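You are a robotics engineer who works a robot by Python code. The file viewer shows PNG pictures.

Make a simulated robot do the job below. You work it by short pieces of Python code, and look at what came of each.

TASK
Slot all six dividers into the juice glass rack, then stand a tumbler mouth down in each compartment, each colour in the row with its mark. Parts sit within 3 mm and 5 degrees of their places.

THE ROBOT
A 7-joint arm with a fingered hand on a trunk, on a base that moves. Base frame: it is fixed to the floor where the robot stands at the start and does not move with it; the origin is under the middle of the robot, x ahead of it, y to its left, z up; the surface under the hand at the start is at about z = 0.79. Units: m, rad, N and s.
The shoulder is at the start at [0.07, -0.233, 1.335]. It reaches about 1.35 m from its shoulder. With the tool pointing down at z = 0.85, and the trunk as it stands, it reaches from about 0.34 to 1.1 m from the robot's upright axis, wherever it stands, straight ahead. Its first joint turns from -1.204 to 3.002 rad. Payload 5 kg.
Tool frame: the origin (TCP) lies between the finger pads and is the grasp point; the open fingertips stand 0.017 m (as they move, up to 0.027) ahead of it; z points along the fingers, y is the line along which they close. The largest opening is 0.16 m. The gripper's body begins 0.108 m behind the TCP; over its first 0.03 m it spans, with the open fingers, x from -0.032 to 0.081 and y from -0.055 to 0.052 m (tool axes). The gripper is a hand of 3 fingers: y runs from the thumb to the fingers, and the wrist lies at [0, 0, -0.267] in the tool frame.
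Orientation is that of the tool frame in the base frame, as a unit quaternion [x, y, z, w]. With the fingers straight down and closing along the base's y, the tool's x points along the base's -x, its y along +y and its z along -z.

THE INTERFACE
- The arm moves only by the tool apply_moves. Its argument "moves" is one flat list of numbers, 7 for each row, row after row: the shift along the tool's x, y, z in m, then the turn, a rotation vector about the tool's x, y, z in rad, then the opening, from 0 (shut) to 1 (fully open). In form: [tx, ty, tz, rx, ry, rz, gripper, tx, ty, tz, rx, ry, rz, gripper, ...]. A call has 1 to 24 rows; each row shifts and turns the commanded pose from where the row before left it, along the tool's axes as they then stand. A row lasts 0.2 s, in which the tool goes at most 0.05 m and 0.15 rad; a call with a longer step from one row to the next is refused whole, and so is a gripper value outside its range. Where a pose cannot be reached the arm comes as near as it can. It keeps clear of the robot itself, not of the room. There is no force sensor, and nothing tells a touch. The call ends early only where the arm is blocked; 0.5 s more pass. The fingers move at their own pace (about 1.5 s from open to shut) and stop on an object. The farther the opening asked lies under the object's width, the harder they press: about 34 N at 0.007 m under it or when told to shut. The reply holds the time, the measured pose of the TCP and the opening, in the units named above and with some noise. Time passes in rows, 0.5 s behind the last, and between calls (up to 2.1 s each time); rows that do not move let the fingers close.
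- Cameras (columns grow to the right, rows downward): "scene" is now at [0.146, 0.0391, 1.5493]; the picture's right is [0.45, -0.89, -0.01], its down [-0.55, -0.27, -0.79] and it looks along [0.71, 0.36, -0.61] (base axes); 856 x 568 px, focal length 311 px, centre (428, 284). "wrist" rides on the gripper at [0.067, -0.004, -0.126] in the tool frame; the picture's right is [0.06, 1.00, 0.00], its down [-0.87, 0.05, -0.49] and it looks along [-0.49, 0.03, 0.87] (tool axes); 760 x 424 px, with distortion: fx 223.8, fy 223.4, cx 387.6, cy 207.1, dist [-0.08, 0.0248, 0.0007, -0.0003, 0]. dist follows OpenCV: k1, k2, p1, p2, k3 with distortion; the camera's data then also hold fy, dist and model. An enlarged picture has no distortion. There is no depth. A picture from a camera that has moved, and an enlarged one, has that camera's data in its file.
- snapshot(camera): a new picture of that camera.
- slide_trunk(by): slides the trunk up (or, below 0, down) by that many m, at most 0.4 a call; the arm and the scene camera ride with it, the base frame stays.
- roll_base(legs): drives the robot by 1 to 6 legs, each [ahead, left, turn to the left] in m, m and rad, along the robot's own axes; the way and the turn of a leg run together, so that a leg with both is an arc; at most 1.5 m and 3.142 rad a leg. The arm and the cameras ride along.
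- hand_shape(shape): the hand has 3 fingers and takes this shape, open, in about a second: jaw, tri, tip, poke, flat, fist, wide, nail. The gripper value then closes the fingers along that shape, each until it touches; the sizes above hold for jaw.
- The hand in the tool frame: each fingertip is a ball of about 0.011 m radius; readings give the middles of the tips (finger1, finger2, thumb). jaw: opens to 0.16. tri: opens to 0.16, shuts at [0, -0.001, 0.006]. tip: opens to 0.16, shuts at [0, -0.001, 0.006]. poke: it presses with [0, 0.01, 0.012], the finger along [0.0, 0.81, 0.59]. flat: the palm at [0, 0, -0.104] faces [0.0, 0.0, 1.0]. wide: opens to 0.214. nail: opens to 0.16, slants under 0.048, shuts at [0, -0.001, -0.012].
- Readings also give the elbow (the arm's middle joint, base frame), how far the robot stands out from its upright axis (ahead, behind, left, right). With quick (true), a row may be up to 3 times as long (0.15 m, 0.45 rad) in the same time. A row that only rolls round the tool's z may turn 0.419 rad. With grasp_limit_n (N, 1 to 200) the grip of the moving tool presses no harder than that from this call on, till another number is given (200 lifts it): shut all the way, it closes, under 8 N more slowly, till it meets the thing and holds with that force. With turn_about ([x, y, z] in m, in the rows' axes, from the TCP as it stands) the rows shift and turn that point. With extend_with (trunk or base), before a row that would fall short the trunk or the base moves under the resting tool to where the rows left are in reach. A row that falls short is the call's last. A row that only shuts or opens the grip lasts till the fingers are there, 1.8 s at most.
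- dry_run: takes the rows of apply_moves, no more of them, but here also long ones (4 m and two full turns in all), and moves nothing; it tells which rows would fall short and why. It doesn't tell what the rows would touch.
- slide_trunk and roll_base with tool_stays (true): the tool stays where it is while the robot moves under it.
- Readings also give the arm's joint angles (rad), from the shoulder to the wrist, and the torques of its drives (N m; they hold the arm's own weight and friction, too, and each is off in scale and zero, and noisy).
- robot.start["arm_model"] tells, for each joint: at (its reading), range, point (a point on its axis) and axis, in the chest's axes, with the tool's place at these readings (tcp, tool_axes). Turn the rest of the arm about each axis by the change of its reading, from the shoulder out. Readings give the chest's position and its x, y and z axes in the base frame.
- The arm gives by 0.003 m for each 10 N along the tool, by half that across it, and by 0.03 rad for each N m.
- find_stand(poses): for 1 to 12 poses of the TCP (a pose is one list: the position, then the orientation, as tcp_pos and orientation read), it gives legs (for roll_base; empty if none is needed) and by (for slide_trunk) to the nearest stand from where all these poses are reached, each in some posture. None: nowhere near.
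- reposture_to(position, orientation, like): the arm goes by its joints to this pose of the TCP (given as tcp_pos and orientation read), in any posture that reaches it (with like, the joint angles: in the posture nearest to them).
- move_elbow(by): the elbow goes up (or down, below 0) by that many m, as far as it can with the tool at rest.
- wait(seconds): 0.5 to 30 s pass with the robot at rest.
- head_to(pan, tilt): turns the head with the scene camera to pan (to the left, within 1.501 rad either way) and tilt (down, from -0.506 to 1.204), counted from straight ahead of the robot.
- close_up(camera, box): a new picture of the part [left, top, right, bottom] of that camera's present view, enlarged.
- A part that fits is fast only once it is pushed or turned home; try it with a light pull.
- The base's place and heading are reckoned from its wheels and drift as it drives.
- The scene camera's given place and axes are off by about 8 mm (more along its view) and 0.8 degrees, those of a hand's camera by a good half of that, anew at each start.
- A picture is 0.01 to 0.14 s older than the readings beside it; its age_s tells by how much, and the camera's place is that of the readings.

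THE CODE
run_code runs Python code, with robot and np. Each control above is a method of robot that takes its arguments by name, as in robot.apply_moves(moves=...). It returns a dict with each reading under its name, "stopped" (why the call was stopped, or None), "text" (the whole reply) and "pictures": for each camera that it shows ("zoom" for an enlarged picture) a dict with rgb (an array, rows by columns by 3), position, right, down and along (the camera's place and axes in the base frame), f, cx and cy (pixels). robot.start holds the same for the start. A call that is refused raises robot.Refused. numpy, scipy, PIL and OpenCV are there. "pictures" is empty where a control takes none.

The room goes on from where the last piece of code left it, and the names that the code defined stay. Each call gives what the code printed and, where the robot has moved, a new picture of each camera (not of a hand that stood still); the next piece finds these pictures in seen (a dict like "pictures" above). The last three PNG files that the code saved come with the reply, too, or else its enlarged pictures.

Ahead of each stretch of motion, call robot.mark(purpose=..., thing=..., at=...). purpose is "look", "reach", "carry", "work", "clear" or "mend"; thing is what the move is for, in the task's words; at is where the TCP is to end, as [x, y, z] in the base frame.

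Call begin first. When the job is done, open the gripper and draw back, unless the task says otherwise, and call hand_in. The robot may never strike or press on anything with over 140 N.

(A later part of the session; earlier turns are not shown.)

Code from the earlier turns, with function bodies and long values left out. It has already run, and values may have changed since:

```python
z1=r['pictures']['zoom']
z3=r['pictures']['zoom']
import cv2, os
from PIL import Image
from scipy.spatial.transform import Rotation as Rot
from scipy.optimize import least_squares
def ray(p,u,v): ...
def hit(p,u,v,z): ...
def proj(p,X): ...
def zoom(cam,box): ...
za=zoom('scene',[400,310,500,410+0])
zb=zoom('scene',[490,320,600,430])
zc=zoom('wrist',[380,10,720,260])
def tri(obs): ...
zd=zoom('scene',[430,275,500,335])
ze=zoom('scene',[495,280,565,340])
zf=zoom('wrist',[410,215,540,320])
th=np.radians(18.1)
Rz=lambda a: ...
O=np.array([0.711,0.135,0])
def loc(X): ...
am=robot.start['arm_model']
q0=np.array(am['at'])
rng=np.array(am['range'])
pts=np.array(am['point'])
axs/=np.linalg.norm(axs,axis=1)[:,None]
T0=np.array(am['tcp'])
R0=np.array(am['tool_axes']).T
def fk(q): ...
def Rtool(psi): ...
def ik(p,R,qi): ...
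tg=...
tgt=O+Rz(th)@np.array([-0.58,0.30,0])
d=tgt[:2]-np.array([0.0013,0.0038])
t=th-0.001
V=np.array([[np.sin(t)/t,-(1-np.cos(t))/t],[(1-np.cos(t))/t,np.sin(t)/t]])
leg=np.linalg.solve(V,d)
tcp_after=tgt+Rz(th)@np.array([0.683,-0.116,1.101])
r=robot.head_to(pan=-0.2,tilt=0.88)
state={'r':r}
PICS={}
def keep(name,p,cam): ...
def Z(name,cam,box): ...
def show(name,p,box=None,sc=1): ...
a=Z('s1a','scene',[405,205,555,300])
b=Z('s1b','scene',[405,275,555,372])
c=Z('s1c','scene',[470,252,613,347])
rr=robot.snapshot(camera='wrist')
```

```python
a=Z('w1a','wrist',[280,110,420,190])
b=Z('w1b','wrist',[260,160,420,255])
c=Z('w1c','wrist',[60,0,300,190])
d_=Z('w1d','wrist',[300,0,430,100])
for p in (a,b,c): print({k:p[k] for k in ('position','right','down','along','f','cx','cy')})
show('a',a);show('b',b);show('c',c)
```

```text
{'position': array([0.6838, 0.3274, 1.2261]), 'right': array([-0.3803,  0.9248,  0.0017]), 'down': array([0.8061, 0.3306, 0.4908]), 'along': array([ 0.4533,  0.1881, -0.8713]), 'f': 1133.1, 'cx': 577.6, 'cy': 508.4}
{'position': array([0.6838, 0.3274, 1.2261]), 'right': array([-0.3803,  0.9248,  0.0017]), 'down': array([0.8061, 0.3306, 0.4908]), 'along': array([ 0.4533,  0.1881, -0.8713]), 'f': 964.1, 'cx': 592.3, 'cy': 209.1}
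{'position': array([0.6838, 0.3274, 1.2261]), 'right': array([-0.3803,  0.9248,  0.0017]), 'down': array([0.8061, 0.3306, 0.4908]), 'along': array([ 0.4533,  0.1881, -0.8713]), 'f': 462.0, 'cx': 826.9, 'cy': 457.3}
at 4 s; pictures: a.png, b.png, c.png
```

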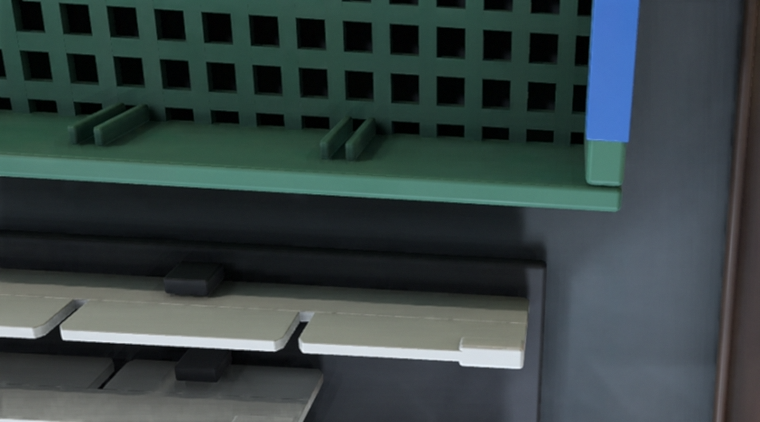

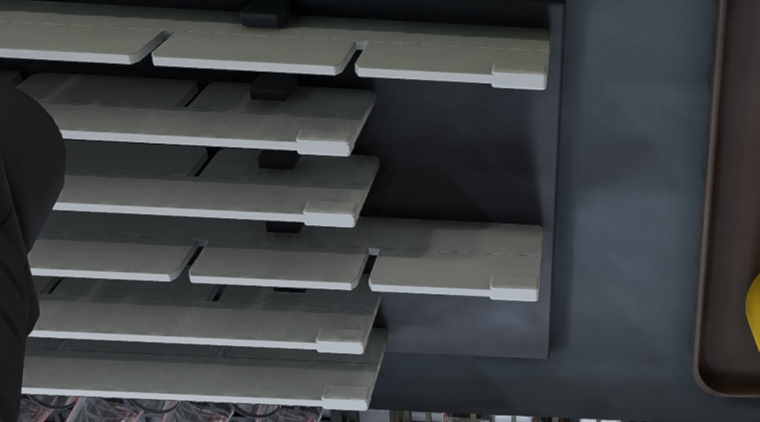

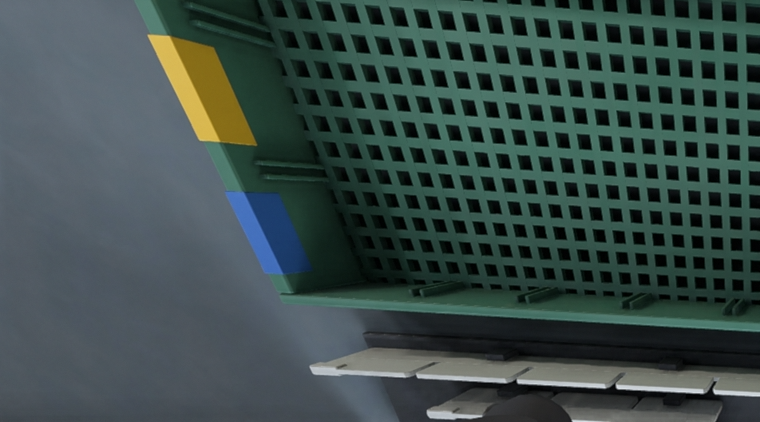

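```python
st0={k:v for k,v in robot.start.items() if k not in('pictures','text')}
for n,p,cam in [('s0a',za,'scene'),('s0b',zb,'scene'),('w0c',zc,'wrist'),('s0d',zd,'scene'),('s0e',ze,'scene'),('w0f',zf,'wrist'),('s0t',z3,'scene'),('s0r',z1,'scene')]:
    p=dict(p); p['cam']=cam; p['tcp']=np.array(st0['tcp_pos']); p['q']=np.array(st0['orientation']); p['read']=st0; p['old']=True; PICS[n]=p
M=dict(cx=0.711,cy=0.135,th=np.radians(18.1),zt=0.86,zf=0.805,Li=0.195,Wi=0.113,tw=0.009,pa=0.077,hm=0.023,dm=0.02,
       ox=0,oy=0,oth=0)
for c in 'sw':
    for i in range(6): M[c+str(i)]=0.
def cam_of(p,M):
    c=p['cam'][0]; R=np.stack([p['right'],p['down'],p['along']],1); U,_,Vt=np.linalg.svd(R); R=U@Vt
    pos=p['position']+R@np.array([M[c+'0'],M[c+'1'],M[c+'2']])
    R=R@Rot.from_rotvec([M[c+'3'],M[c+'4'],M[c+'5']]).as_matrix()
    if p.get('old'):
        Ro=Rz(M['oth']); pos=Ro@pos+[M['ox'],M['oy'],0]; R=Ro@R
    # to rack frame
    Rr=Rz(-M['th']); pos=Rr@(pos-[M['cx'],M['cy'],0]); R=Rr@R
    g=p.get('grp')
    if g is not None and g+'_0' in M:
        pos=pos+[M[g+'_0'],M[g+'_1'],M[g+'_2']]; R=Rot.from_rotvec([M[g+'_3'],M[g+'_4'],M[g+'_5']]).as_matrix()@R
    q={k:p[k] for k in ('f','cx','cy','fy','dist') if k in p}
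    q.update(position=pos,right=R[:,0],down=R[:,1],along=R[:,2]); return q
def mk(row,side,fa,io):  # row -1 red,0 yellow,1 blue; side +1 left; fa +1 far; io 'o','i','b'
    return lambda M: np.array([row*M['pa']+fa*M['hm'], side*(M['Li']+(M['tw'] if io=='o' else 0)), M['zt']-(M['dm'] if io=='b' else 0)])
def cor(fa,side): return lambda M: np.array([fa*(M['Wi']+M['tw']),side*(M['Li']+M['tw']),M['zt']])
OB=[('s1b',cor(1,1),52,29),('s1b',cor(-1,1),154,474),('s1c',cor(1,-1),477,33),('s1c',cor(-1,-1),736,450),('w1a',cor(1,1),620,211),
('s0a',cor(1,1),274,69),('s0a',cor(-1,1),187,449),('s0b',cor(1,-1),502,80),('s0b',cor(-1,-1),601,474),
('w0c',cor(1,1),531,316),('w0c',cor(-1,1),624,41),('w0c',cor(1,-1),163,392),('w0c',cor(-1,-1),114,182),('w1c',cor(1,-1),283,303)]
def quad(n,row,side,l):
    for (fa,io),uv in l.items(): OB.append((n,mk(row,side,fa,io),*uv))
quad('s1b',1,1,{(1,'o'):(59,57),(1,'i'):(84,55),(-1,'i'):(102,137),(-1,'o'):(76,141)})
quad('s1b',0,1,{(1,'o'):(87,186),(1,'i'):(114,183),(-1,'i'):(135,273),(-1,'o'):(107,277)})
quad('s1b',-1,1,{(1,'o'):(121,329),(1,'i'):(149,326),(-1,'i'):(174,429),(-1,'o'):(145,433)})
quad('s1c',1,-1,{(1,'i'):(473,65),(1,'o'):(497,61),(-1,'o'):(544,136),(-1,'i'):(520,139),(-1,'b'):(506,167),(1,'b'):(463,92)})
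quad('s1c',0,-1,{(1,'i'):(547,183),(1,'o'):(572,180),(-1,'o'):(625,264),(-1,'i'):(599,268),(-1,'b'):(584,295),(1,'b'):(533,211)})
quad('s1c',-1,-1,{(1,'i'):(629,316),(1,'o'):(656,313),(-1,'o'):(714,407),(-1,'i'):(688,411),(-1,'b'):(670,438),(1,'b'):(613,344)})
quad('w1c',0,-1,{(-1,'o'):(148,35),(-1,'i'):(168,36),(-1,'b'):(214,48),(1,'b'):(257,146),(1,'i'):(220,143),(1,'o'):(200,141)})
quad('w1c',1,-1,{(-1,'o'):(225,191),(-1,'i'):(244,192),(-1,'b'):(278,194),(1,'b'):(311,271),(1,'i'):(281,274),(1,'o'):(265,274)})
quad('w1a',1,1,{(1,'o'):(629,141),(1,'i'):(586,139)})
quad('s0a',1,1,{(1,'o'):(266,93),(1,'i'):(288,94),(-1,'i'):(273,164),(-1,'o'):(251,162)})
quad('s0a',-1,1,{(1,'o'):(214,327),(1,'i'):(239,329),(-1,'i'):(219,420),(-1,'o'):(193,417)})
quad('s0b',-1,-1,{(1,'i'):(545,339),(1,'o'):(570,341),(-1,'o'):(594,435),(-1,'i'):(568,432),(-1,'b'):(555,455)})
quad('w0c',-1,1,{(-1,'o'):(616,70),(1,'o'):(595,139),(1,'b'):(552,143),(-1,'b'):(570,80)})
PRI={**{f's{i}':0.006 for i in range(3)},**{f's{i}':0.009 for i in range(3,6)},**{f'w{i}':0.003 for i in range(3)},**{f'w{i}':0.005 for i in range(3,6)},'ox':0.01,'oy':0.01,'oth':0.01}
def solve(M,keys,resf,pri=PRI,loss='linear'):
    def f(x):
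        m=dict(M); m.update(zip(keys,x))
        return np.r_[resf(m),[m[k]/pri[k] for k in keys if k in pri]]
    s=least_squares(f,[M[k] for k in keys],x_scale=0.001,loss=loss)
    m=dict(M); m.update(zip(keys,s.x))
    cov=np.linalg.pinv(s.jac.T@s.jac); return m,dict(zip(keys,np.sqrt(np.diag(cov)))),s
def resp(m):
    cams={n:cam_of(PICS[n],m) for n in {o[0] for o in OB}}
    return np.concatenate([proj(cams[n],fn(m))[0]-[u,v] for n,fn,u,v in OB])/1.2
keys=[k for k in M if k!='zf']
M,sd,s=solve(M,keys,resp)
for k in keys: print(k,round(M[k],4),round(sd[k],4))
e=resp(M).reshape(-1,2)*1.2; print(np.sqrt((e**2).mean()), np.abs(e).max())
def rectify(p,M,z,a0=-0.14,a1=0.14,b0=-0.22,b1=0.22,res=0.0005):
    A,B=np.meshgrid(np.arange(a1,a0,-res),np.arange(b1,b0,-res),indexing='ij')
    uv=proj(cam_of(p,M),np.stack([A.ravel(),B.ravel(),np.full(A.size,z)],1)).astype(np.float32).reshape(*A.shape,2)
    return cv2.remap(p['rgb'],uv[...,0],uv[...,1],cv2.INTER_LINEAR)
show('a',np.vstack([rectify(PICS['s1b'],M,0.805),rectify(PICS['w0c'],M,0.805)]))
show('b',np.vstack([rectify(PICS['s1c'],M,0.805),np.maximum(rectify(PICS['w1c'],M,0.805),rectify(PICS['w1a'],M,0.805))]))
```

```text
cx 0.7093 0.0032
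cy 0.1365 0.0024
th 0.3323 0.0028
zt 0.8642 0.0037
Li 0.1978 0.001
Wi 0.1127 0.0006
tw 0.0121 0.0002
pa 0.0791 0.0004
hm 0.0256 0.0002
dm 0.0211 0.0003
ox 0.0037 0.0007
oy -0.0008 0.0014
oth 0.0109 0.0009
s0 0.0014 0.0022
s1 -0.0012 0.0026
s2 -0.0226 0.0023
s3 0.0019 0.0019
s4 -0.0022 0.0025
s5 -0.0033 0.0022
w0 0.0002 0.0022
w1 -0.0037 0.0026
w2 0.0027 0.0029
w3 0.0089 0.0026
w4 0.0043 0.0015
w5 0.0003 0.0025
1.2327236727250666 5.124347885192549
at 4 s; pictures: a.png, b.png
```

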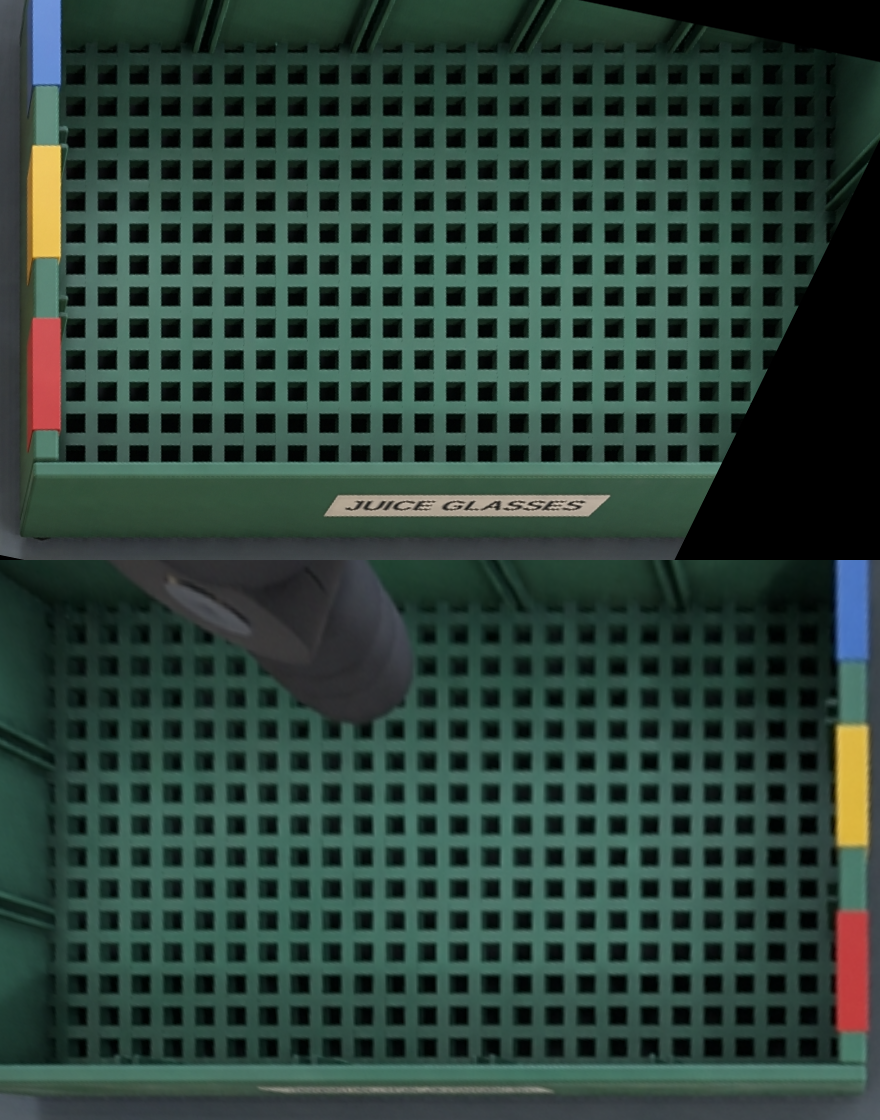

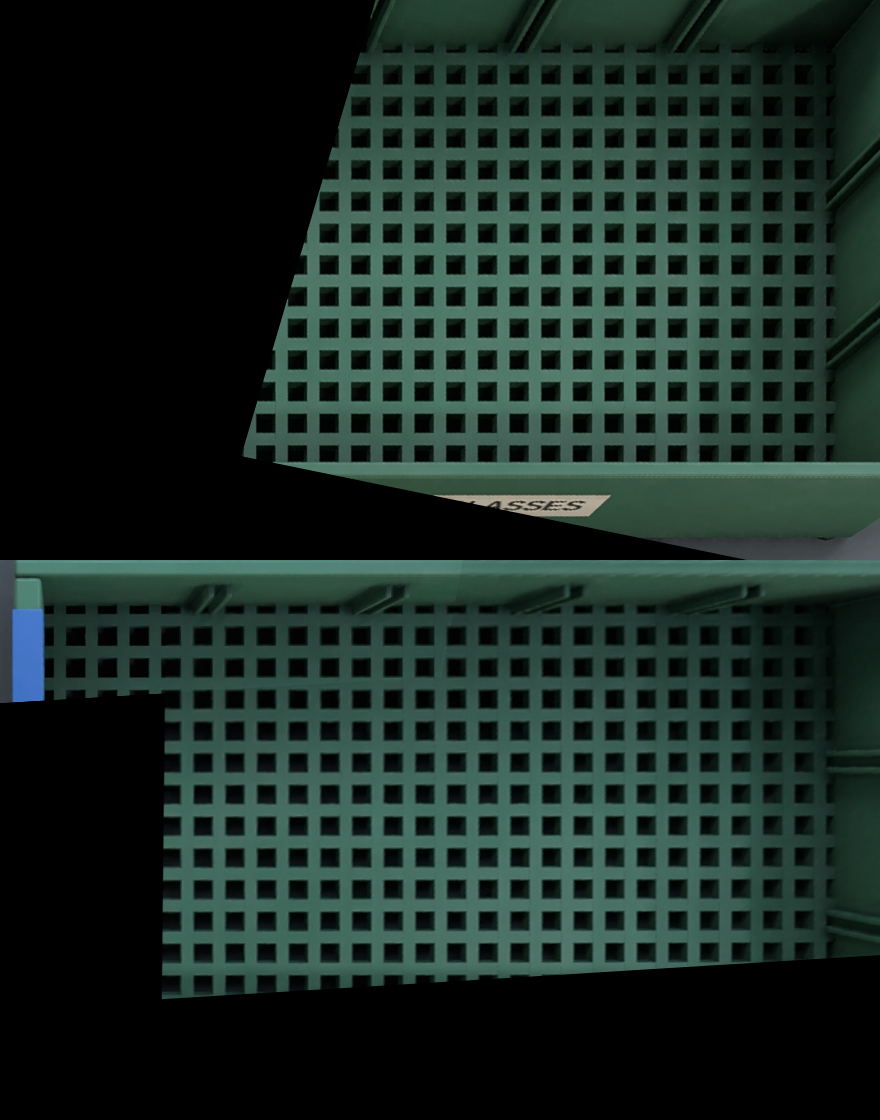

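```python
a=Z('w1e','wrist',[322,130,400,185])
print({k:a[k] for k in('f','cx','cy')})
show('a',PICS['w1a'],[280,90,640,400],3)
show('b',PICS['s1a'],[40,190,400,510],3)
show('c',PICS['s1c'],[440,20,760,400],3)
```

```text
{'f': 1674.6, 'cx': 582.5, 'cy': 587.2}
at 4 s; pictures: a.png, b.png, c.png
```

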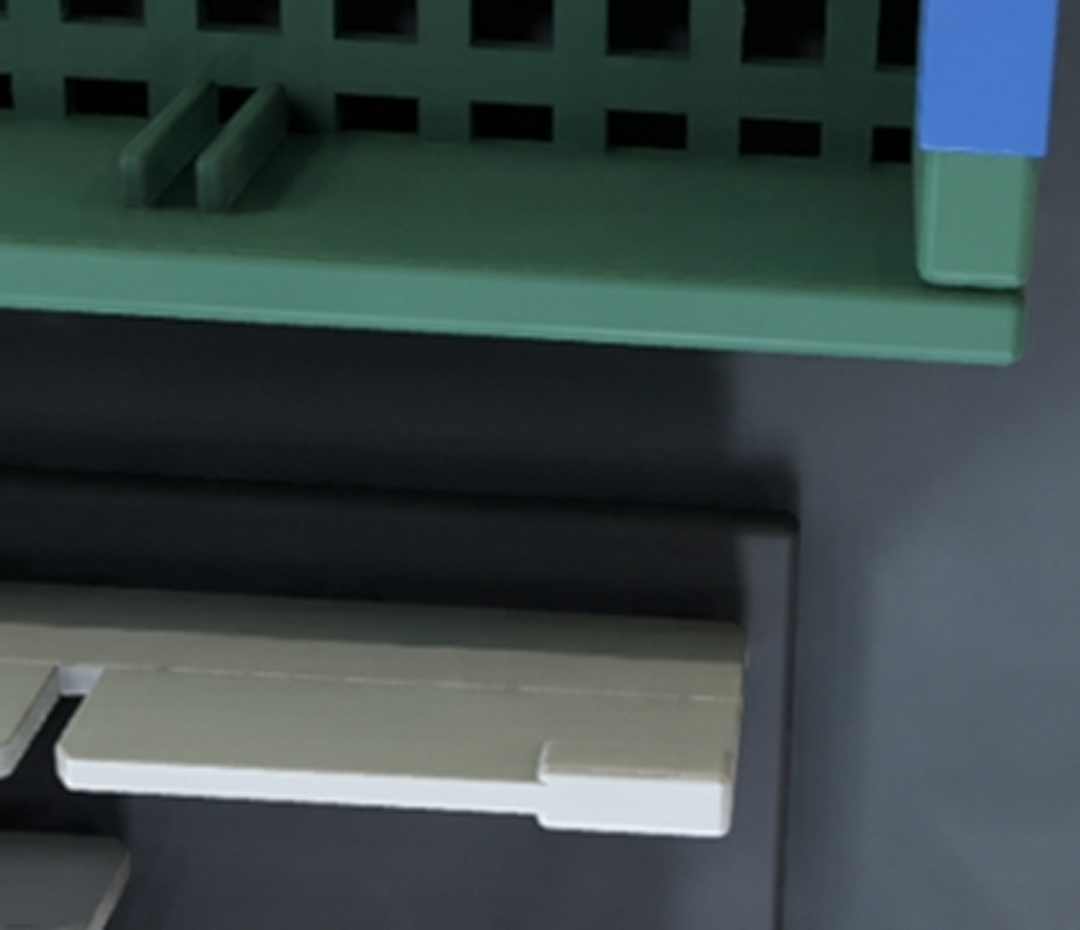

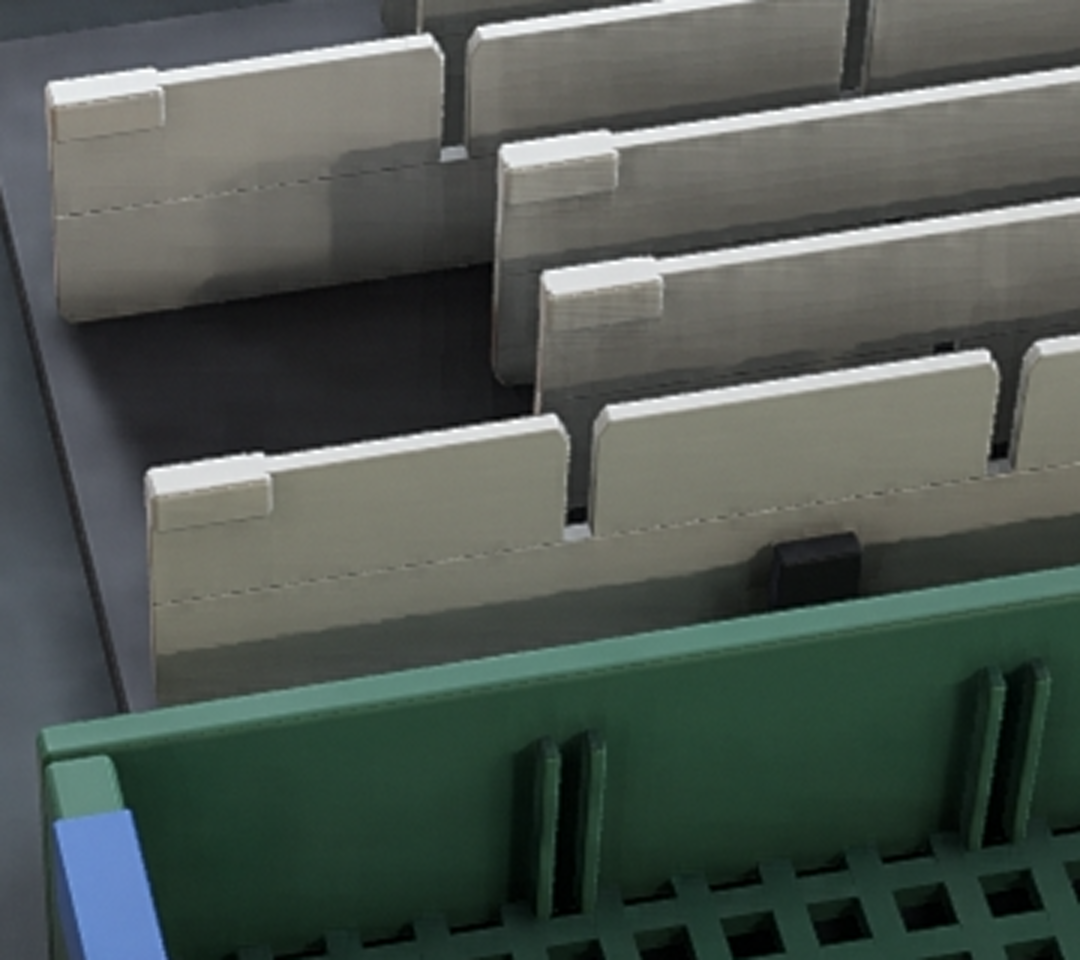

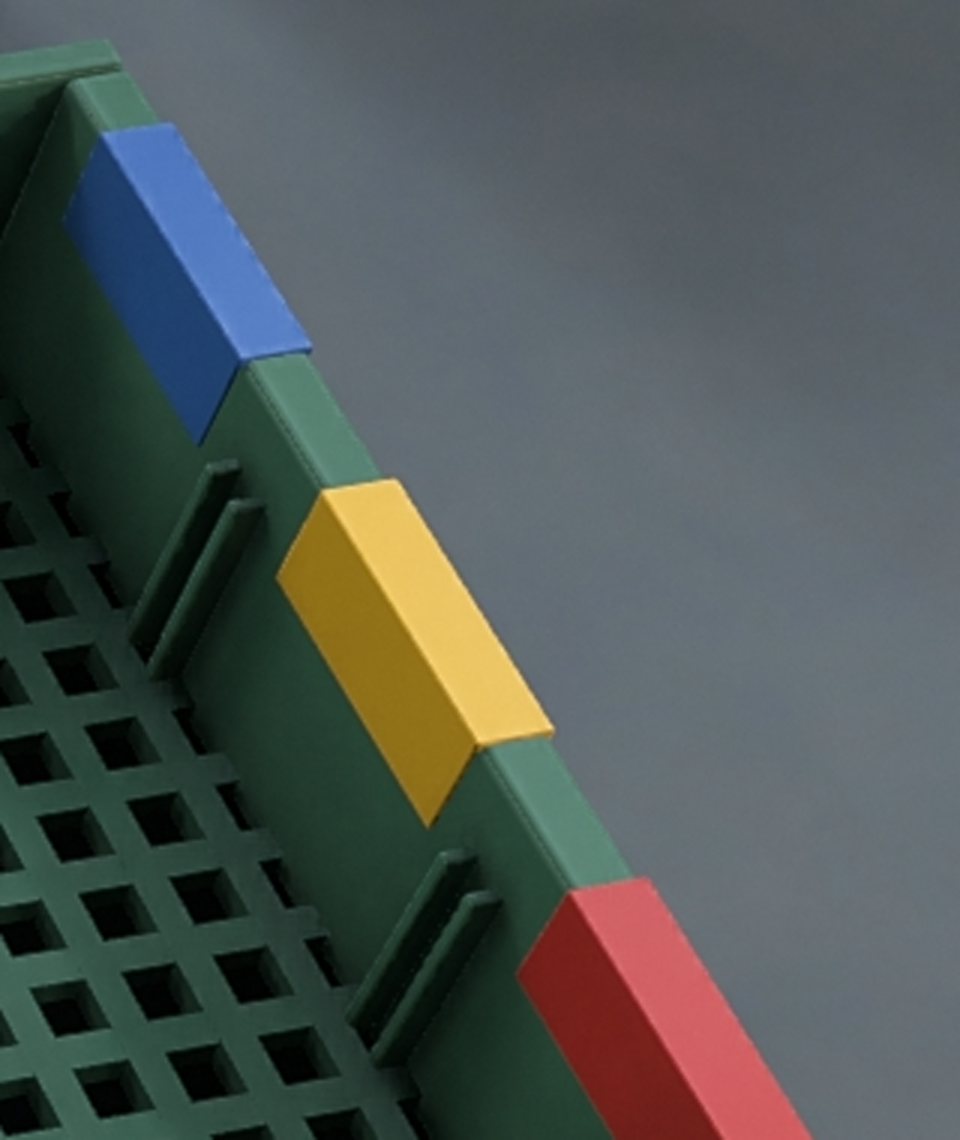

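```python
from scipy.ndimage import map_coordinates, gaussian_filter1d
M['g']=M['pa']/5; M['Wi']=0.118
def samp(im,uv):
    return np.stack([map_coordinates(im[...,c].astype(np.float32),[uv[...,1],uv[...,0]],order=1,mode='nearest') for c in range(3)],-1)
def peak(g):
    i=int(np.argmax(g))
    if i==0 or i==len(g)-1: return None
    d=(g[i-1]-g[i+1])/(2*(g[i-1]-2*g[i]+g[i+1])+1e-9); return i+d
def holes(name,M,rad=0.003):
    p=PICS[name]; c=cam_of(p,M); H,W=p['rgb'].shape[:2]; out=[]; g=M['g']; res=0.0002; n=38
    s=np.arange(-n,n+1)*res; A,B=np.meshgrid(s,s,indexing='ij')
    G=p['rgb'].astype(np.float32)
    for i in range(-7,7):
        for j in range(-12,12):
            X0=np.array([(i+.5)*g,(j+.5)*g,M['zf']])
            if (X0-c['position'])@c['along']<0.03: continue
            uv=proj(c,X0+np.stack([A.ravel(),B.ravel(),0*A.ravel()],1)).astype(np.float32)
            if uv[:,0].min()<1 or uv[:,1].min()<1 or uv[:,0].max()>W-2 or uv[:,1].max()>H-2: continue
            pa=cv2.remap(G,uv[:,0].reshape(A.shape),uv[:,1].reshape(A.shape),cv2.INTER_LINEAR)
            gr=pa[...,1]; bord=np.concatenate([pa[0],pa[-1],pa[:,0],pa[:,-1]]); bm=np.median(bord,0)
            if not(bm[1]>1.2*bm[0] and bm[1]>30): continue
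            if np.percentile(bord[:,1],10)<0.65*bm[1] or gr[n-8:n+9,n-8:n+9].mean()>0.55*bm[1]: continue
            ce=[]
            for ax in (0,1):
                pr=gr[:,n-12:n+13].mean(1) if ax==0 else gr[n-12:n+13].mean(0)
                d=gaussian_filter1d(pr,2,order=1); k=int(rad/res)
                lo=peak(-d[max(n-23-k,0):n-23+k+1]); hi=peak(d[n+23-k:n+23+k+1])
                if lo is None or hi is None: break
                lo+=max(n-23-k,0); hi+=n+23-k
                ce.append((((lo+hi)/2-n)*res,(hi-lo)*res))
            if len(ce)<2 or not all(0.0083<w<0.0104 for _,w in ce): continue
            uvc=proj(c,X0+[ce[0][0],ce[1][0],0])[0]; out.append((i,j,uvc[0],uvc[1],ce[0][1],ce[1][1]))
    return np.array(out).reshape(-1,6)
def edge(name,c,P0,P1,N=8,k=4,t0=0.12,t1=0.88,thr=4,sign=0):
    p=PICS[name]; H,W=p['rgb'].shape[:2]; out=[]
    for t in np.linspace(t0,t1,N):
        X=P0+(P1-P0)*t
        if (X-c['position'])@c['along']<0.02: continue
        u=proj(c,np.stack([X,X+(P1-P0)*0.01])); d=u[1]-u[0]; d/=np.linalg.norm(d); nn=np.array([-d[1],d[0]]); u=u[0]
        if not(k+2<u[0]<W-k-3 and k+2<u[1]<H-k-3): continue
        s=np.arange(-k-2,k+2.01,0.25); uv=u+s[:,None,None]*nn+np.arange(-2,3)[None,:,None]*d
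        pr=samp(p['rgb'],uv).mean(1); dd=gaussian_filter1d(pr,3,axis=0,order=1)*4
        g=np.linalg.norm(dd,axis=1)
        i=peak(g[8:-8])
        if i is None or g[8+int(round(i))]<thr: continue
        out.append(u+(-k+i*0.25)*nn)
    return np.array(out).reshape(-1,2)
def line_res(c,P0,P1,uv):
    u=proj(c,np.stack([P0,P1])); d=u[1]-u[0]; d/=np.linalg.norm(d); return (uv-u[0])@np.array([-d[1],d[0]])
def mark_edges(name,M,skip=()):
    c=cam_of(PICS[name],M); out=[]
    for row in (-1,0,1):
        for side in (-1,1):
            if (row,side) in skip: continue
            E=[((-1,'o'),(1,'o')),((-1,'i'),(1,'i')),((-1,'i'),(-1,'o')),((1,'i'),(1,'o'))]
            inner=(side*c['position'][1]<M['Li']-0.06)
            if inner: E+=[((-1,'b'),(1,'b'))]
            mid=(mk(row,side,-1,'o')(M)+mk(row,side,1,'i')(M))/2
            if (mid-c['position'])@c['along']<0.03: continue
            for e0,e1 in E:
                f0,f1=mk(row,side,*e0),mk(row,side,*e1)
                uv=edge(name,c,f0(M),f1(M),N=5,k=4,t0=0.25,t1=0.75,thr=9)
                if len(uv)<3: continue
                # must touch the mark's colour
                ok=[]
                for u in uv:
                    px=samp(PICS[name]['rgb'],u+np.array([[3,0],[-3,0],[0,3],[0,-3.]]))
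                    R_,G_,B_=px.T
                    ok.append(np.any({-1:(R_>1.7*G_)&(R_>60),0:(R_>1.5*B_)&(G_>1.3*B_)&(R_>G_),1:(B_>1.5*R_)&(B_>1.25*G_)}[row]))
                uv=uv[np.array(ok)]
                if len(uv)>=3: out.append((name,f0,f1,uv))
    return out
HO={};ED={}
def detect(names,M):
    for n in names:
        HO[n]=holes(n,M); ED[n]=mark_edges(n,M)
def res_auto(m,names):
    out=[]
    for n in names:
        c=cam_of(PICS[n],m); h=HO[n]
        if len(h):
            X=np.stack([(h[:,0]+.5)*m['g'],(h[:,1]+.5)*m['g'],np.full(len(h),m['zf'])],1)
            out.append((proj(c,X)-h[:,2:4]).ravel()/0.8)
        for _,f0,f1,uv in ED[n]: out.append(line_res(c,f0(m),f1(m),uv)/0.8)
    return np.concatenate(out)
for n,p in PICS.items(): p['grp']='g'+n[:2]
def addgrp(g):
    for i in range(6): M.setdefault(f'{g}_{i}',0.); PRI[f'{g}_{i}']=(0.0006 if i<3 else 0.0015)
for g in ('gs0','gw0','gs1','gw1'): addgrp(g)
NAMES=['s0a','s0b','w0c','s1a','s1b','s1c','w1a','w1c','w1d']
BASEK=['cx','cy','th','zt','zf','Li','tw','pa','hm','dm','g','ox','oy','oth']+[c+str(i) for c in 'sw' for i in range(6)]
def fitall(names,it=2):
    global M
    gk=[f'{g}_{i}' for g in sorted({PICS[n]['grp'] for n in names}) for i in range(6)]
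    M,sd,s=solve(M,BASEK+gk,lambda m:2*np.arcsinh(res_auto(m,names)/2))
    return sd
for it in range(2):
    detect(NAMES,M); sd=fitall(NAMES)
for k in BASEK: print(k,round(M[k],4),round(sd[k],4),end=' | ')
print()
for n in NAMES:
    e=res_auto(M,[n])*0.8; print(n,len(HO[n]),len(ED[n]),np.sqrt((e**2).mean()).round(2),HO[n][:,4:].mean(0))
for g in ('gs0','gw0','gs1','gw1'): print(g,[round(M[f'{g}_{i}'],4) for i in range(6)])
```

```text
cx 0.7089 0.0031 | cy 0.1352 0.0024 | th 0.3309 0.0035 | zt 0.8653 0.0038 | zf 0.8052 0.004 | Li 0.1973 0.0011 | tw 0.013 0.0001 | pa 0.0793 0.0005 | hm 0.0257 0.0002 | dm 0.0221 0.0002 | g 0.0158 0.0001 | ox 0.0034 0.0012 | oy 0.0001 0.0016 | oth 0.0109 0.0015 | s0 0.0028 0.0018 | s1 -0.0019 0.0023 | s2 -0.023 0.0025 | s3 0.0011 0.0011 | s4 -0.0013 0.0026 | s5 -0.0017 0.0026 | w0 0.0002 0.0023 | w1 -0.0041 0.0026 | w2 0.0029 0.0029 | w3 0.0082 0.0012 | w4 0.0017 0.0019 | w5 0.0012 0.003 | 
s0a 216 15 0.17 [0.0095 0.0095]
s0b 187 15 0.15 [0.0095 0.0096]
w0c 315 27 0.13 [0.0092 0.0093]
s1a 88 7 0.1 [0.0096 0.0096]
s1b 272 12 0.11 [0.0095 0.0096]
s1c 190 15 0.16 [0.0095 0.0096]
w1a 20 3 0.49 [0.0094 0.0097]
w1c 213 10 0.17 [0.0093 0.0094]
w1d 85 5 0.29 [0.0096 0.0096]
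gs0 [np.float64(0.0), np.float64(-0.0003), np.float64(-0.0001), np.float64(0.0002), np.float64(-0.0001), np.float64(-0.0007)]
gw0 [np.float64(0.0), np.float64(0.0003), np.float64(-0.0003), np.float64(0.0009), np.float64(0.001), np.float64(0.0001)]
gs1 [np.float64(-0.0), np.float64(0.0003), np.float64(0.0002), np.float64(0.0), np.float64(0.0001), np.float64(0.0007)]
gw1 [np.float64(0.0), np.float64(-0.0003), np.float64(0.0001), np.float64(-0.0004), np.float64(-0.0004), np.float64(-0.0001)]
at 4 s; pictures: none, as the robot has not moved
```

```python
DN=['L1','S1','S2','L2','S3','S4']
M.update(zd=0.86,Ll=0.195,Ls=0.116,td=0.002,hd=0.058,tl=0.003,ll=0.02,hl=0.01)
for i,k in enumerate(DN): M[k+'a']=0.19+0.034*i; M[k+'b']=-0.02; M[k+'y']=0.; M[k+'t']=0.; PRI[k+'t']=0.03
def dpt(k,s,n,z):
    # s(M): along (+ left), n(M): across (+ far), z(M): below the top
    def f(m):
        L=m['Ll'] if k[0]=='L' else m['Ls']
        v=np.array([n(m)-m[k+'t']*z(m),s(m,L),0]); return Rz(m[k+'y'])@v+[m[k+'a'],m[k+'b'],m['zd']-z(m)]
    return f
zero=lambda m:0.
def lugc(k,side,fa): return dpt(k,lambda m,L:side*L,lambda m:fa*m['tl'],zero)
OD=[]
for k,l,r_ in [('L1',(89,346),(789,242)),('S1',(220,280),(631,221)),('S2',(206,238),(609,181)),('L2',(55,218),(716,125)),('S3',(180,159),(567,107)),('S4',(167,122),(548,71))]:
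    OD+=[('s1a',lugc(k,1,1),*l),('s1a',lugc(k,-1,1),*r_)]
for k,l in [('L1',(545,90)),('S1',(350,156)),('S2',(355,227)),('L2',(537,302)),('S3',(363,355)),('S4',(367,411))]: OD.append(('w1b',lugc(k,1,1),*l))
for k,l in [('L1',(173,187)),('S1',(323,202)),('S2',(329,244)),('L2',(201,307)),('S3',(337,320)),('S4',(343,354))]: OD.append(('w0f',lugc(k,-1,1),*l))
OD+=[('w1a',lugc('L1',1,1),523,369),('w1c',lugc('L1',-1,1),312,374),('w1c',lugc('S1',-1,1),429,420)]
def resd(m):
    cams={n:cam_of(PICS[n],m) for n in {o[0] for o in OD}}
    return np.concatenate([proj(cams[n],fn(m))[0]-[u,v] for n,fn,u,v in OD])
keys=['zd','Ll','Ls']+[k+c for k in DN for c in 'aby']
M,sd,s=solve(M,keys,resd)
for k in keys: print(k,round(M[k],4),end=' | ')
print(np.sqrt((resd(M)**2).mean()))
def drawseg(im,c,P0,P1,col=(255,0,0),sc=1):
    X=P0+(P1-P0)*np.linspace(0,1,12)[:,None]
    X=X[(X-c['position'])@c['along']>0.01]
    if len(X)<2: return
    u=(proj(c,X)+0.5)*sc-0.5
    cv2.polylines(im,[np.round(np.clip(u,-2e4,2e4)*16).astype(np.int32)],False,col,1,cv2.LINE_AA,4)
def rectv(p,M,k,off,res=0.0003):
    # picture laid onto the divider's face
    S,Zz=np.meshgrid(np.arange(0.21,-0.21,-res),np.arange(-0.01,0.075,res))
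    X=(Rz(M[k+'y'])@np.stack([np.full(S.size,off),S.ravel(),0*S.ravel()])).T+[M[k+'a'],M[k+'b'],M['zd']]; X[:,2]-=Zz.ravel()
    uv=proj(cam_of(p,M),X).astype(np.float32).reshape(*S.shape,2)
    return cv2.remap(p['rgb'],uv[...,0],uv[...,1],cv2.INTER_LINEAR)
show('a',np.vstack([rectv(PICS['s1a'],M,'L1',-0.002),rectv(PICS['s1a'],M,'L2',-0.002),rectv(PICS['w1b'],M,'L2',-0.002),rectv(PICS['w1b'],M,'S1',-0.002)]))
```

```text
zd 0.8651 | Ll 0.1969 | Ls 0.1177 | L1a 0.1774 | L1b -0.016 | L1y -0.0017 | S1a 0.211 | S1b -0.0158 | S1y -0.0011 | S2a 0.2442 | S2b -0.0158 | S2y -0.0043 | L2a 0.2779 | L2b -0.0163 | L2y -0.003 | S3a 0.3118 | S3b -0.0162 | S3y -0.0072 | S4a 0.3453 | S4b -0.016 | S4y -0.0063 | 0.9478097103932555
at 4 s; pictures: a.png
```

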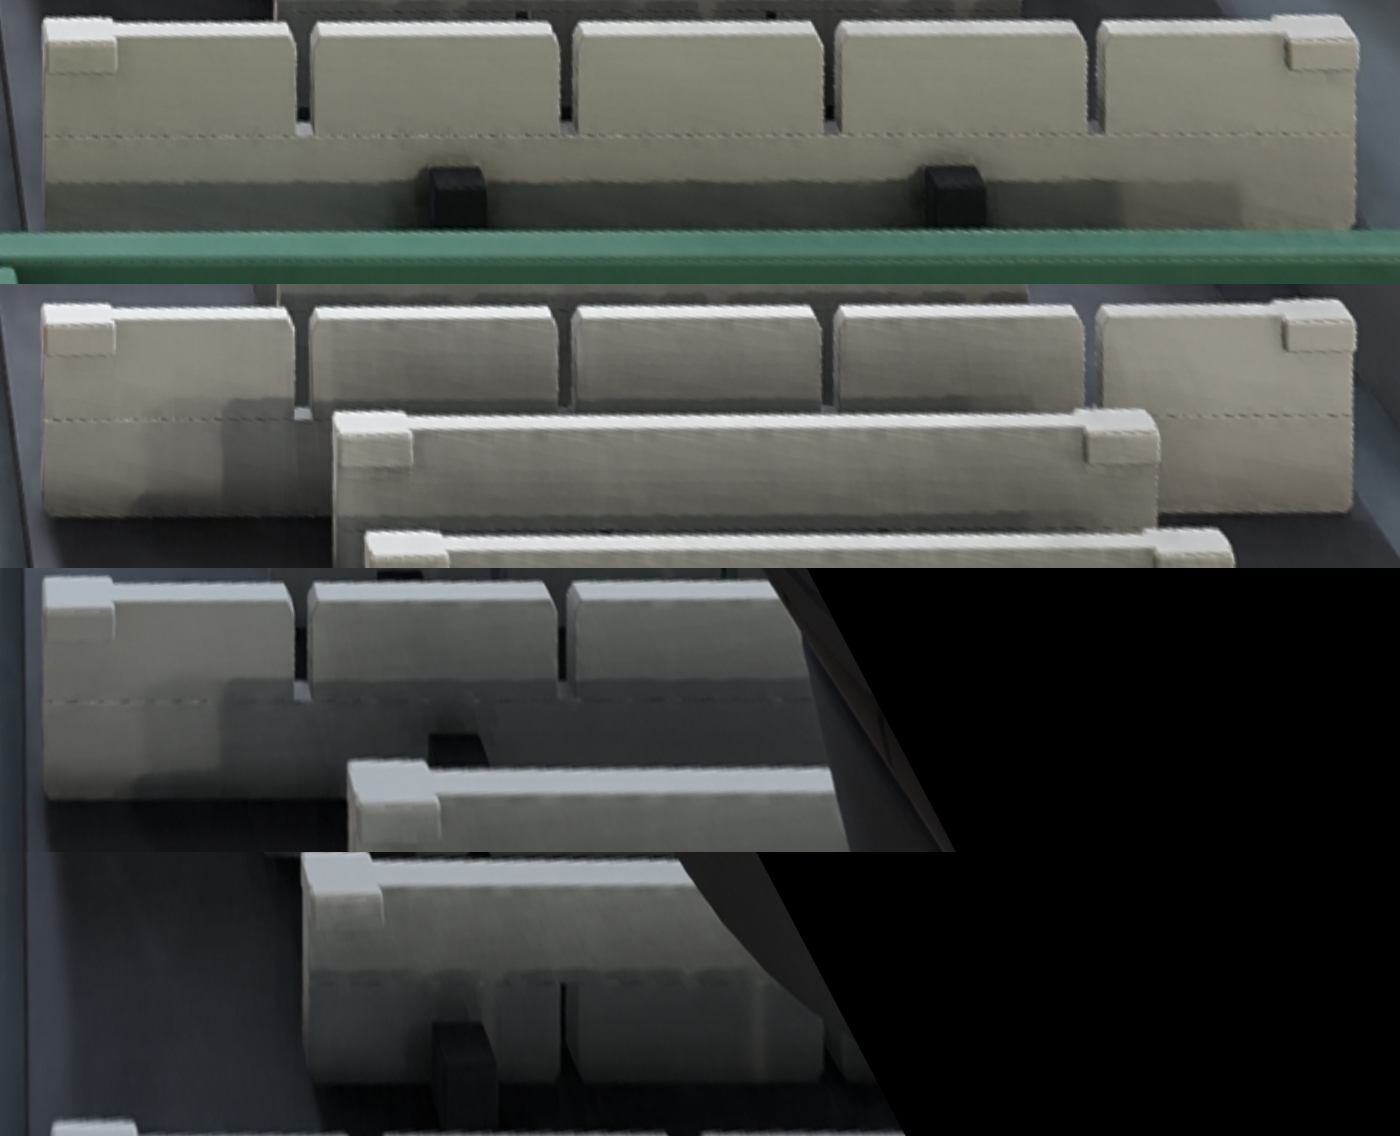

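```python
from scipy.spatial.transform import Slerp
def W(p): return Rz(M['th'])@np.array(p,float)+[M['cx'],M['cy'],0]
def Lc(X): return Rz(-M['th'])@(np.array(X,float)-[M['cx'],M['cy'],0])
def RW(psi): return Rtool(np.radians(psi)+M['th'])
cmd={'p':np.array(state['r']['tcp_pos']),'R':Rot.from_quat(state['r']['orientation']).as_matrix(),'g':1.0}
def rows_of(path):
    p,R=cmd['p'].copy(),cmd['R'].copy(); rows=[]
    for P_,R_,g in path:
        rows.append(list(R.T@(P_-p))+list(Rot.from_matrix(R.T@R_).as_rotvec())+[float(np.clip(g,0,1))]); p,R=P_,R_
    return rows
def run(path,verbose=True,**kw):
    for i in range(0,len(path),24):
        seg=path[i:i+24]; rows=rows_of(seg)
        r=robot.apply_moves(moves=[float(x) for row in rows for x in row],**kw)
        state['r']=r; cmd.update(p=seg[-1][0].copy(),R=seg[-1][1].copy(),g=seg[-1][2])
        if r['stopped']: print('STOPPED',r['stopped'],r['text']); return r
    if verbose: report()
    return r
def report():
    r=state['r']; Rm=Rot.from_quat(r['orientation']).as_matrix()
    print('t',r['time'],'tcp(rack)',Lc(r['tcp_pos']),'meas-cmd mm',np.round(1000*Rz(-M['th'])@(np.array(r['tcp_pos'])-cmd['p']),1),'rot mrad',np.round(1000*Rz(-M['th'])@Rot.from_matrix(Rm@cmd['R'].T).as_rotvec(),1),'w',r['gripper_width'],'\n  tips',r['fingertips'],'\n  q',r['joint angles'],'tau',r['joint torques'],'chest',r['chest position'])
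def smooth(n):
    t=np.arange(1,n+1)/n; return 0.35*t+0.65*(3*t**2-2*t**3)
def line(p1,R1=None,g=None,v=0.04,w=0.13,n=None,start=None,gfrac=1.0,ease=True):
    p0,R0,g0=start if start is not None else (cmd['p'],cmd['R'],cmd['g'])
    R1=R0 if R1 is None else R1; g=g0 if g is None else g
    rv=Rot.from_matrix(R1@R0.T).as_rotvec(); k=1.33 if ease else 1
    n=n or max(1,int(np.ceil(k*max(np.linalg.norm(p1-p0)/v,np.linalg.norm(rv)/w))))
    ss=smooth(n) if ease else np.arange(1,n+1)/n
    return [(p0+(p1-p0)*s,Rot.from_rotvec(rv*s).as_matrix()@R0,g0+(g-g0)*min(1,(i+1)/n/gfrac)) for i,s in enumerate(ss)]
def dry(path):
    rr=robot.dry_run(moves=[float(x) for row in rows_of(path[:24]) for x in row]); print(rr['text'])
tg=W([M['L1a'],M['L1b'],0.925])
path=line(tg,RW(-90),g=0.013/0.16,w=0.148,gfrac=0.6)
print(len(path)); dry(path)
robot.mark(purpose='reach',thing='first long divider',at=[float(x) for x in W([M['L1a'],M['L1b'],0.857])])
r=run(path)
print(r['text'])
```

```text
15
every row is in reach
fingertips at the last pose, as now bent (base frame): [[0.8, 0.135, 0.92], [0.79, 0.163, 0.92], [0.967, 0.208, 0.921]]
t 7.8 tcp(rack) [ 0.1765 -0.0143  0.9249] meas-cmd mm [-0.8  1.7 -0.1] rot mrad [4.4 0.7 0.1] w 0.013 
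  tips [[0.0146, 0.0171, 0.0056], [-0.0153, 0.0166, 0.0064], [-0.0003, -0.0183, 0.0056]] 
  q [1.92, 0.764, -2.201, 1.817, -1.14, 0.148, -0.565] tau [34.14, -8.55, 15.59, -2.75, -0.12, 0.16, -0.74] chest [0.0697, 0.2341, 1.3331]
time: 7.8
tcp_pos: [0.8805, 0.179, 0.9249]
orientation: [0.814, -0.581, -0.002, -0.001]
gripper_width: 0.013
shape: jaw
fingertips: [[0.0146, 0.0171, 0.0056], [-0.0153, 0.0166, 0.0064], [-0.0003, -0.0183, 0.0056]]
joint angles: [1.92, 0.764, -2.201, 1.817, -1.14, 0.148, -0.565]
joint torques: [34.14, -8.55, 15.59, -2.75, -0.12, 0.16, -0.74]
elbow: [0.7071, -0.1755, 1.4577]
joints allow a turn about the tool's z of: [3.665, -2.443]
trunk travel left (down, up): [-0.725, 0.215]
robot x, y, heading: [0.0601, 0.2381, 0.325]
stands out: [0.83, 0.28, 0.28, 0.706]
chest position: [0.0697, 0.2341, 1.3331]
chest axes: [[0.9465, 0.3227, -0.0045], [-0.3227, 0.9465, 0.0044], [0.0057, -0.0027, 1.0]]
head pan, tilt: [-0.202, 0.88]
at 8 s; pictures: scene, wrist
```

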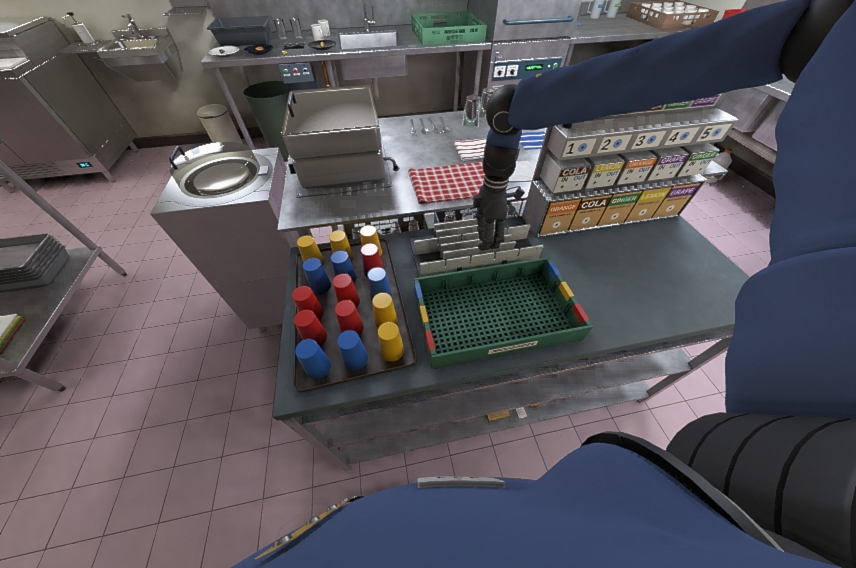

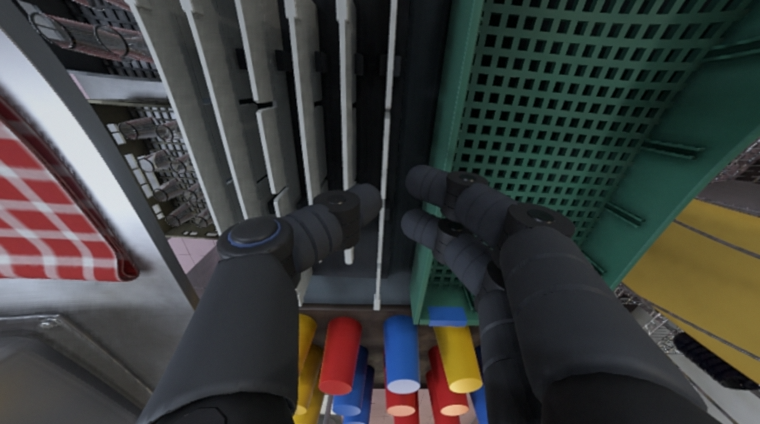

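```python
keep('s2',seen['scene'],'scene'); keep('w2',seen['wrist'],'wrist')
a=Z('w2a','wrist',[270,130,530,275])
b=Z('w2b','wrist',[420,0,760,210])
c=Z('w2c','wrist',[280,0,500,122])
d_=Z('w2d','wrist',[280,225,500,347])
e_=Z('s2a','scene',[420,170,563,265])
f_=Z('s2b','scene',[410,250,600,376])
for n,p in PICS.items(): p['grp']='g'+n[:2]
show('a',a);show('b',e_);show('c',np.vstack([c['rgb'],d_['rgb']]))
for n in ('w0c','w1','w2'):
    p=PICS[n]; Rm=Rot.from_quat(p['q']).as_matrix(); print(n,Rm.T@(p['position']-p['tcp']),Rm.T@p['right'],Rm.T@p['down'],Rm.T@p['along'])
```

```text
w0c [ 0.0663 -0.0043 -0.1246] [ 0.0598  0.9982 -0.0001] [-0.8689  0.052  -0.4923] [-0.4914  0.0295  0.8704]
w1 [ 0.0683 -0.0042 -0.1256] [0.0628 0.998  0.0007] [-0.8688  0.055  -0.4921] [-0.4911  0.0304  0.8706]
w2 [ 0.068  -0.0038 -0.1258] [ 0.0616  0.9981 -0.0007] [-0.8709  0.0534 -0.4885] [-0.4875  0.0307  0.8725]
at 8 s; pictures: a.png, b.png, c.png
```

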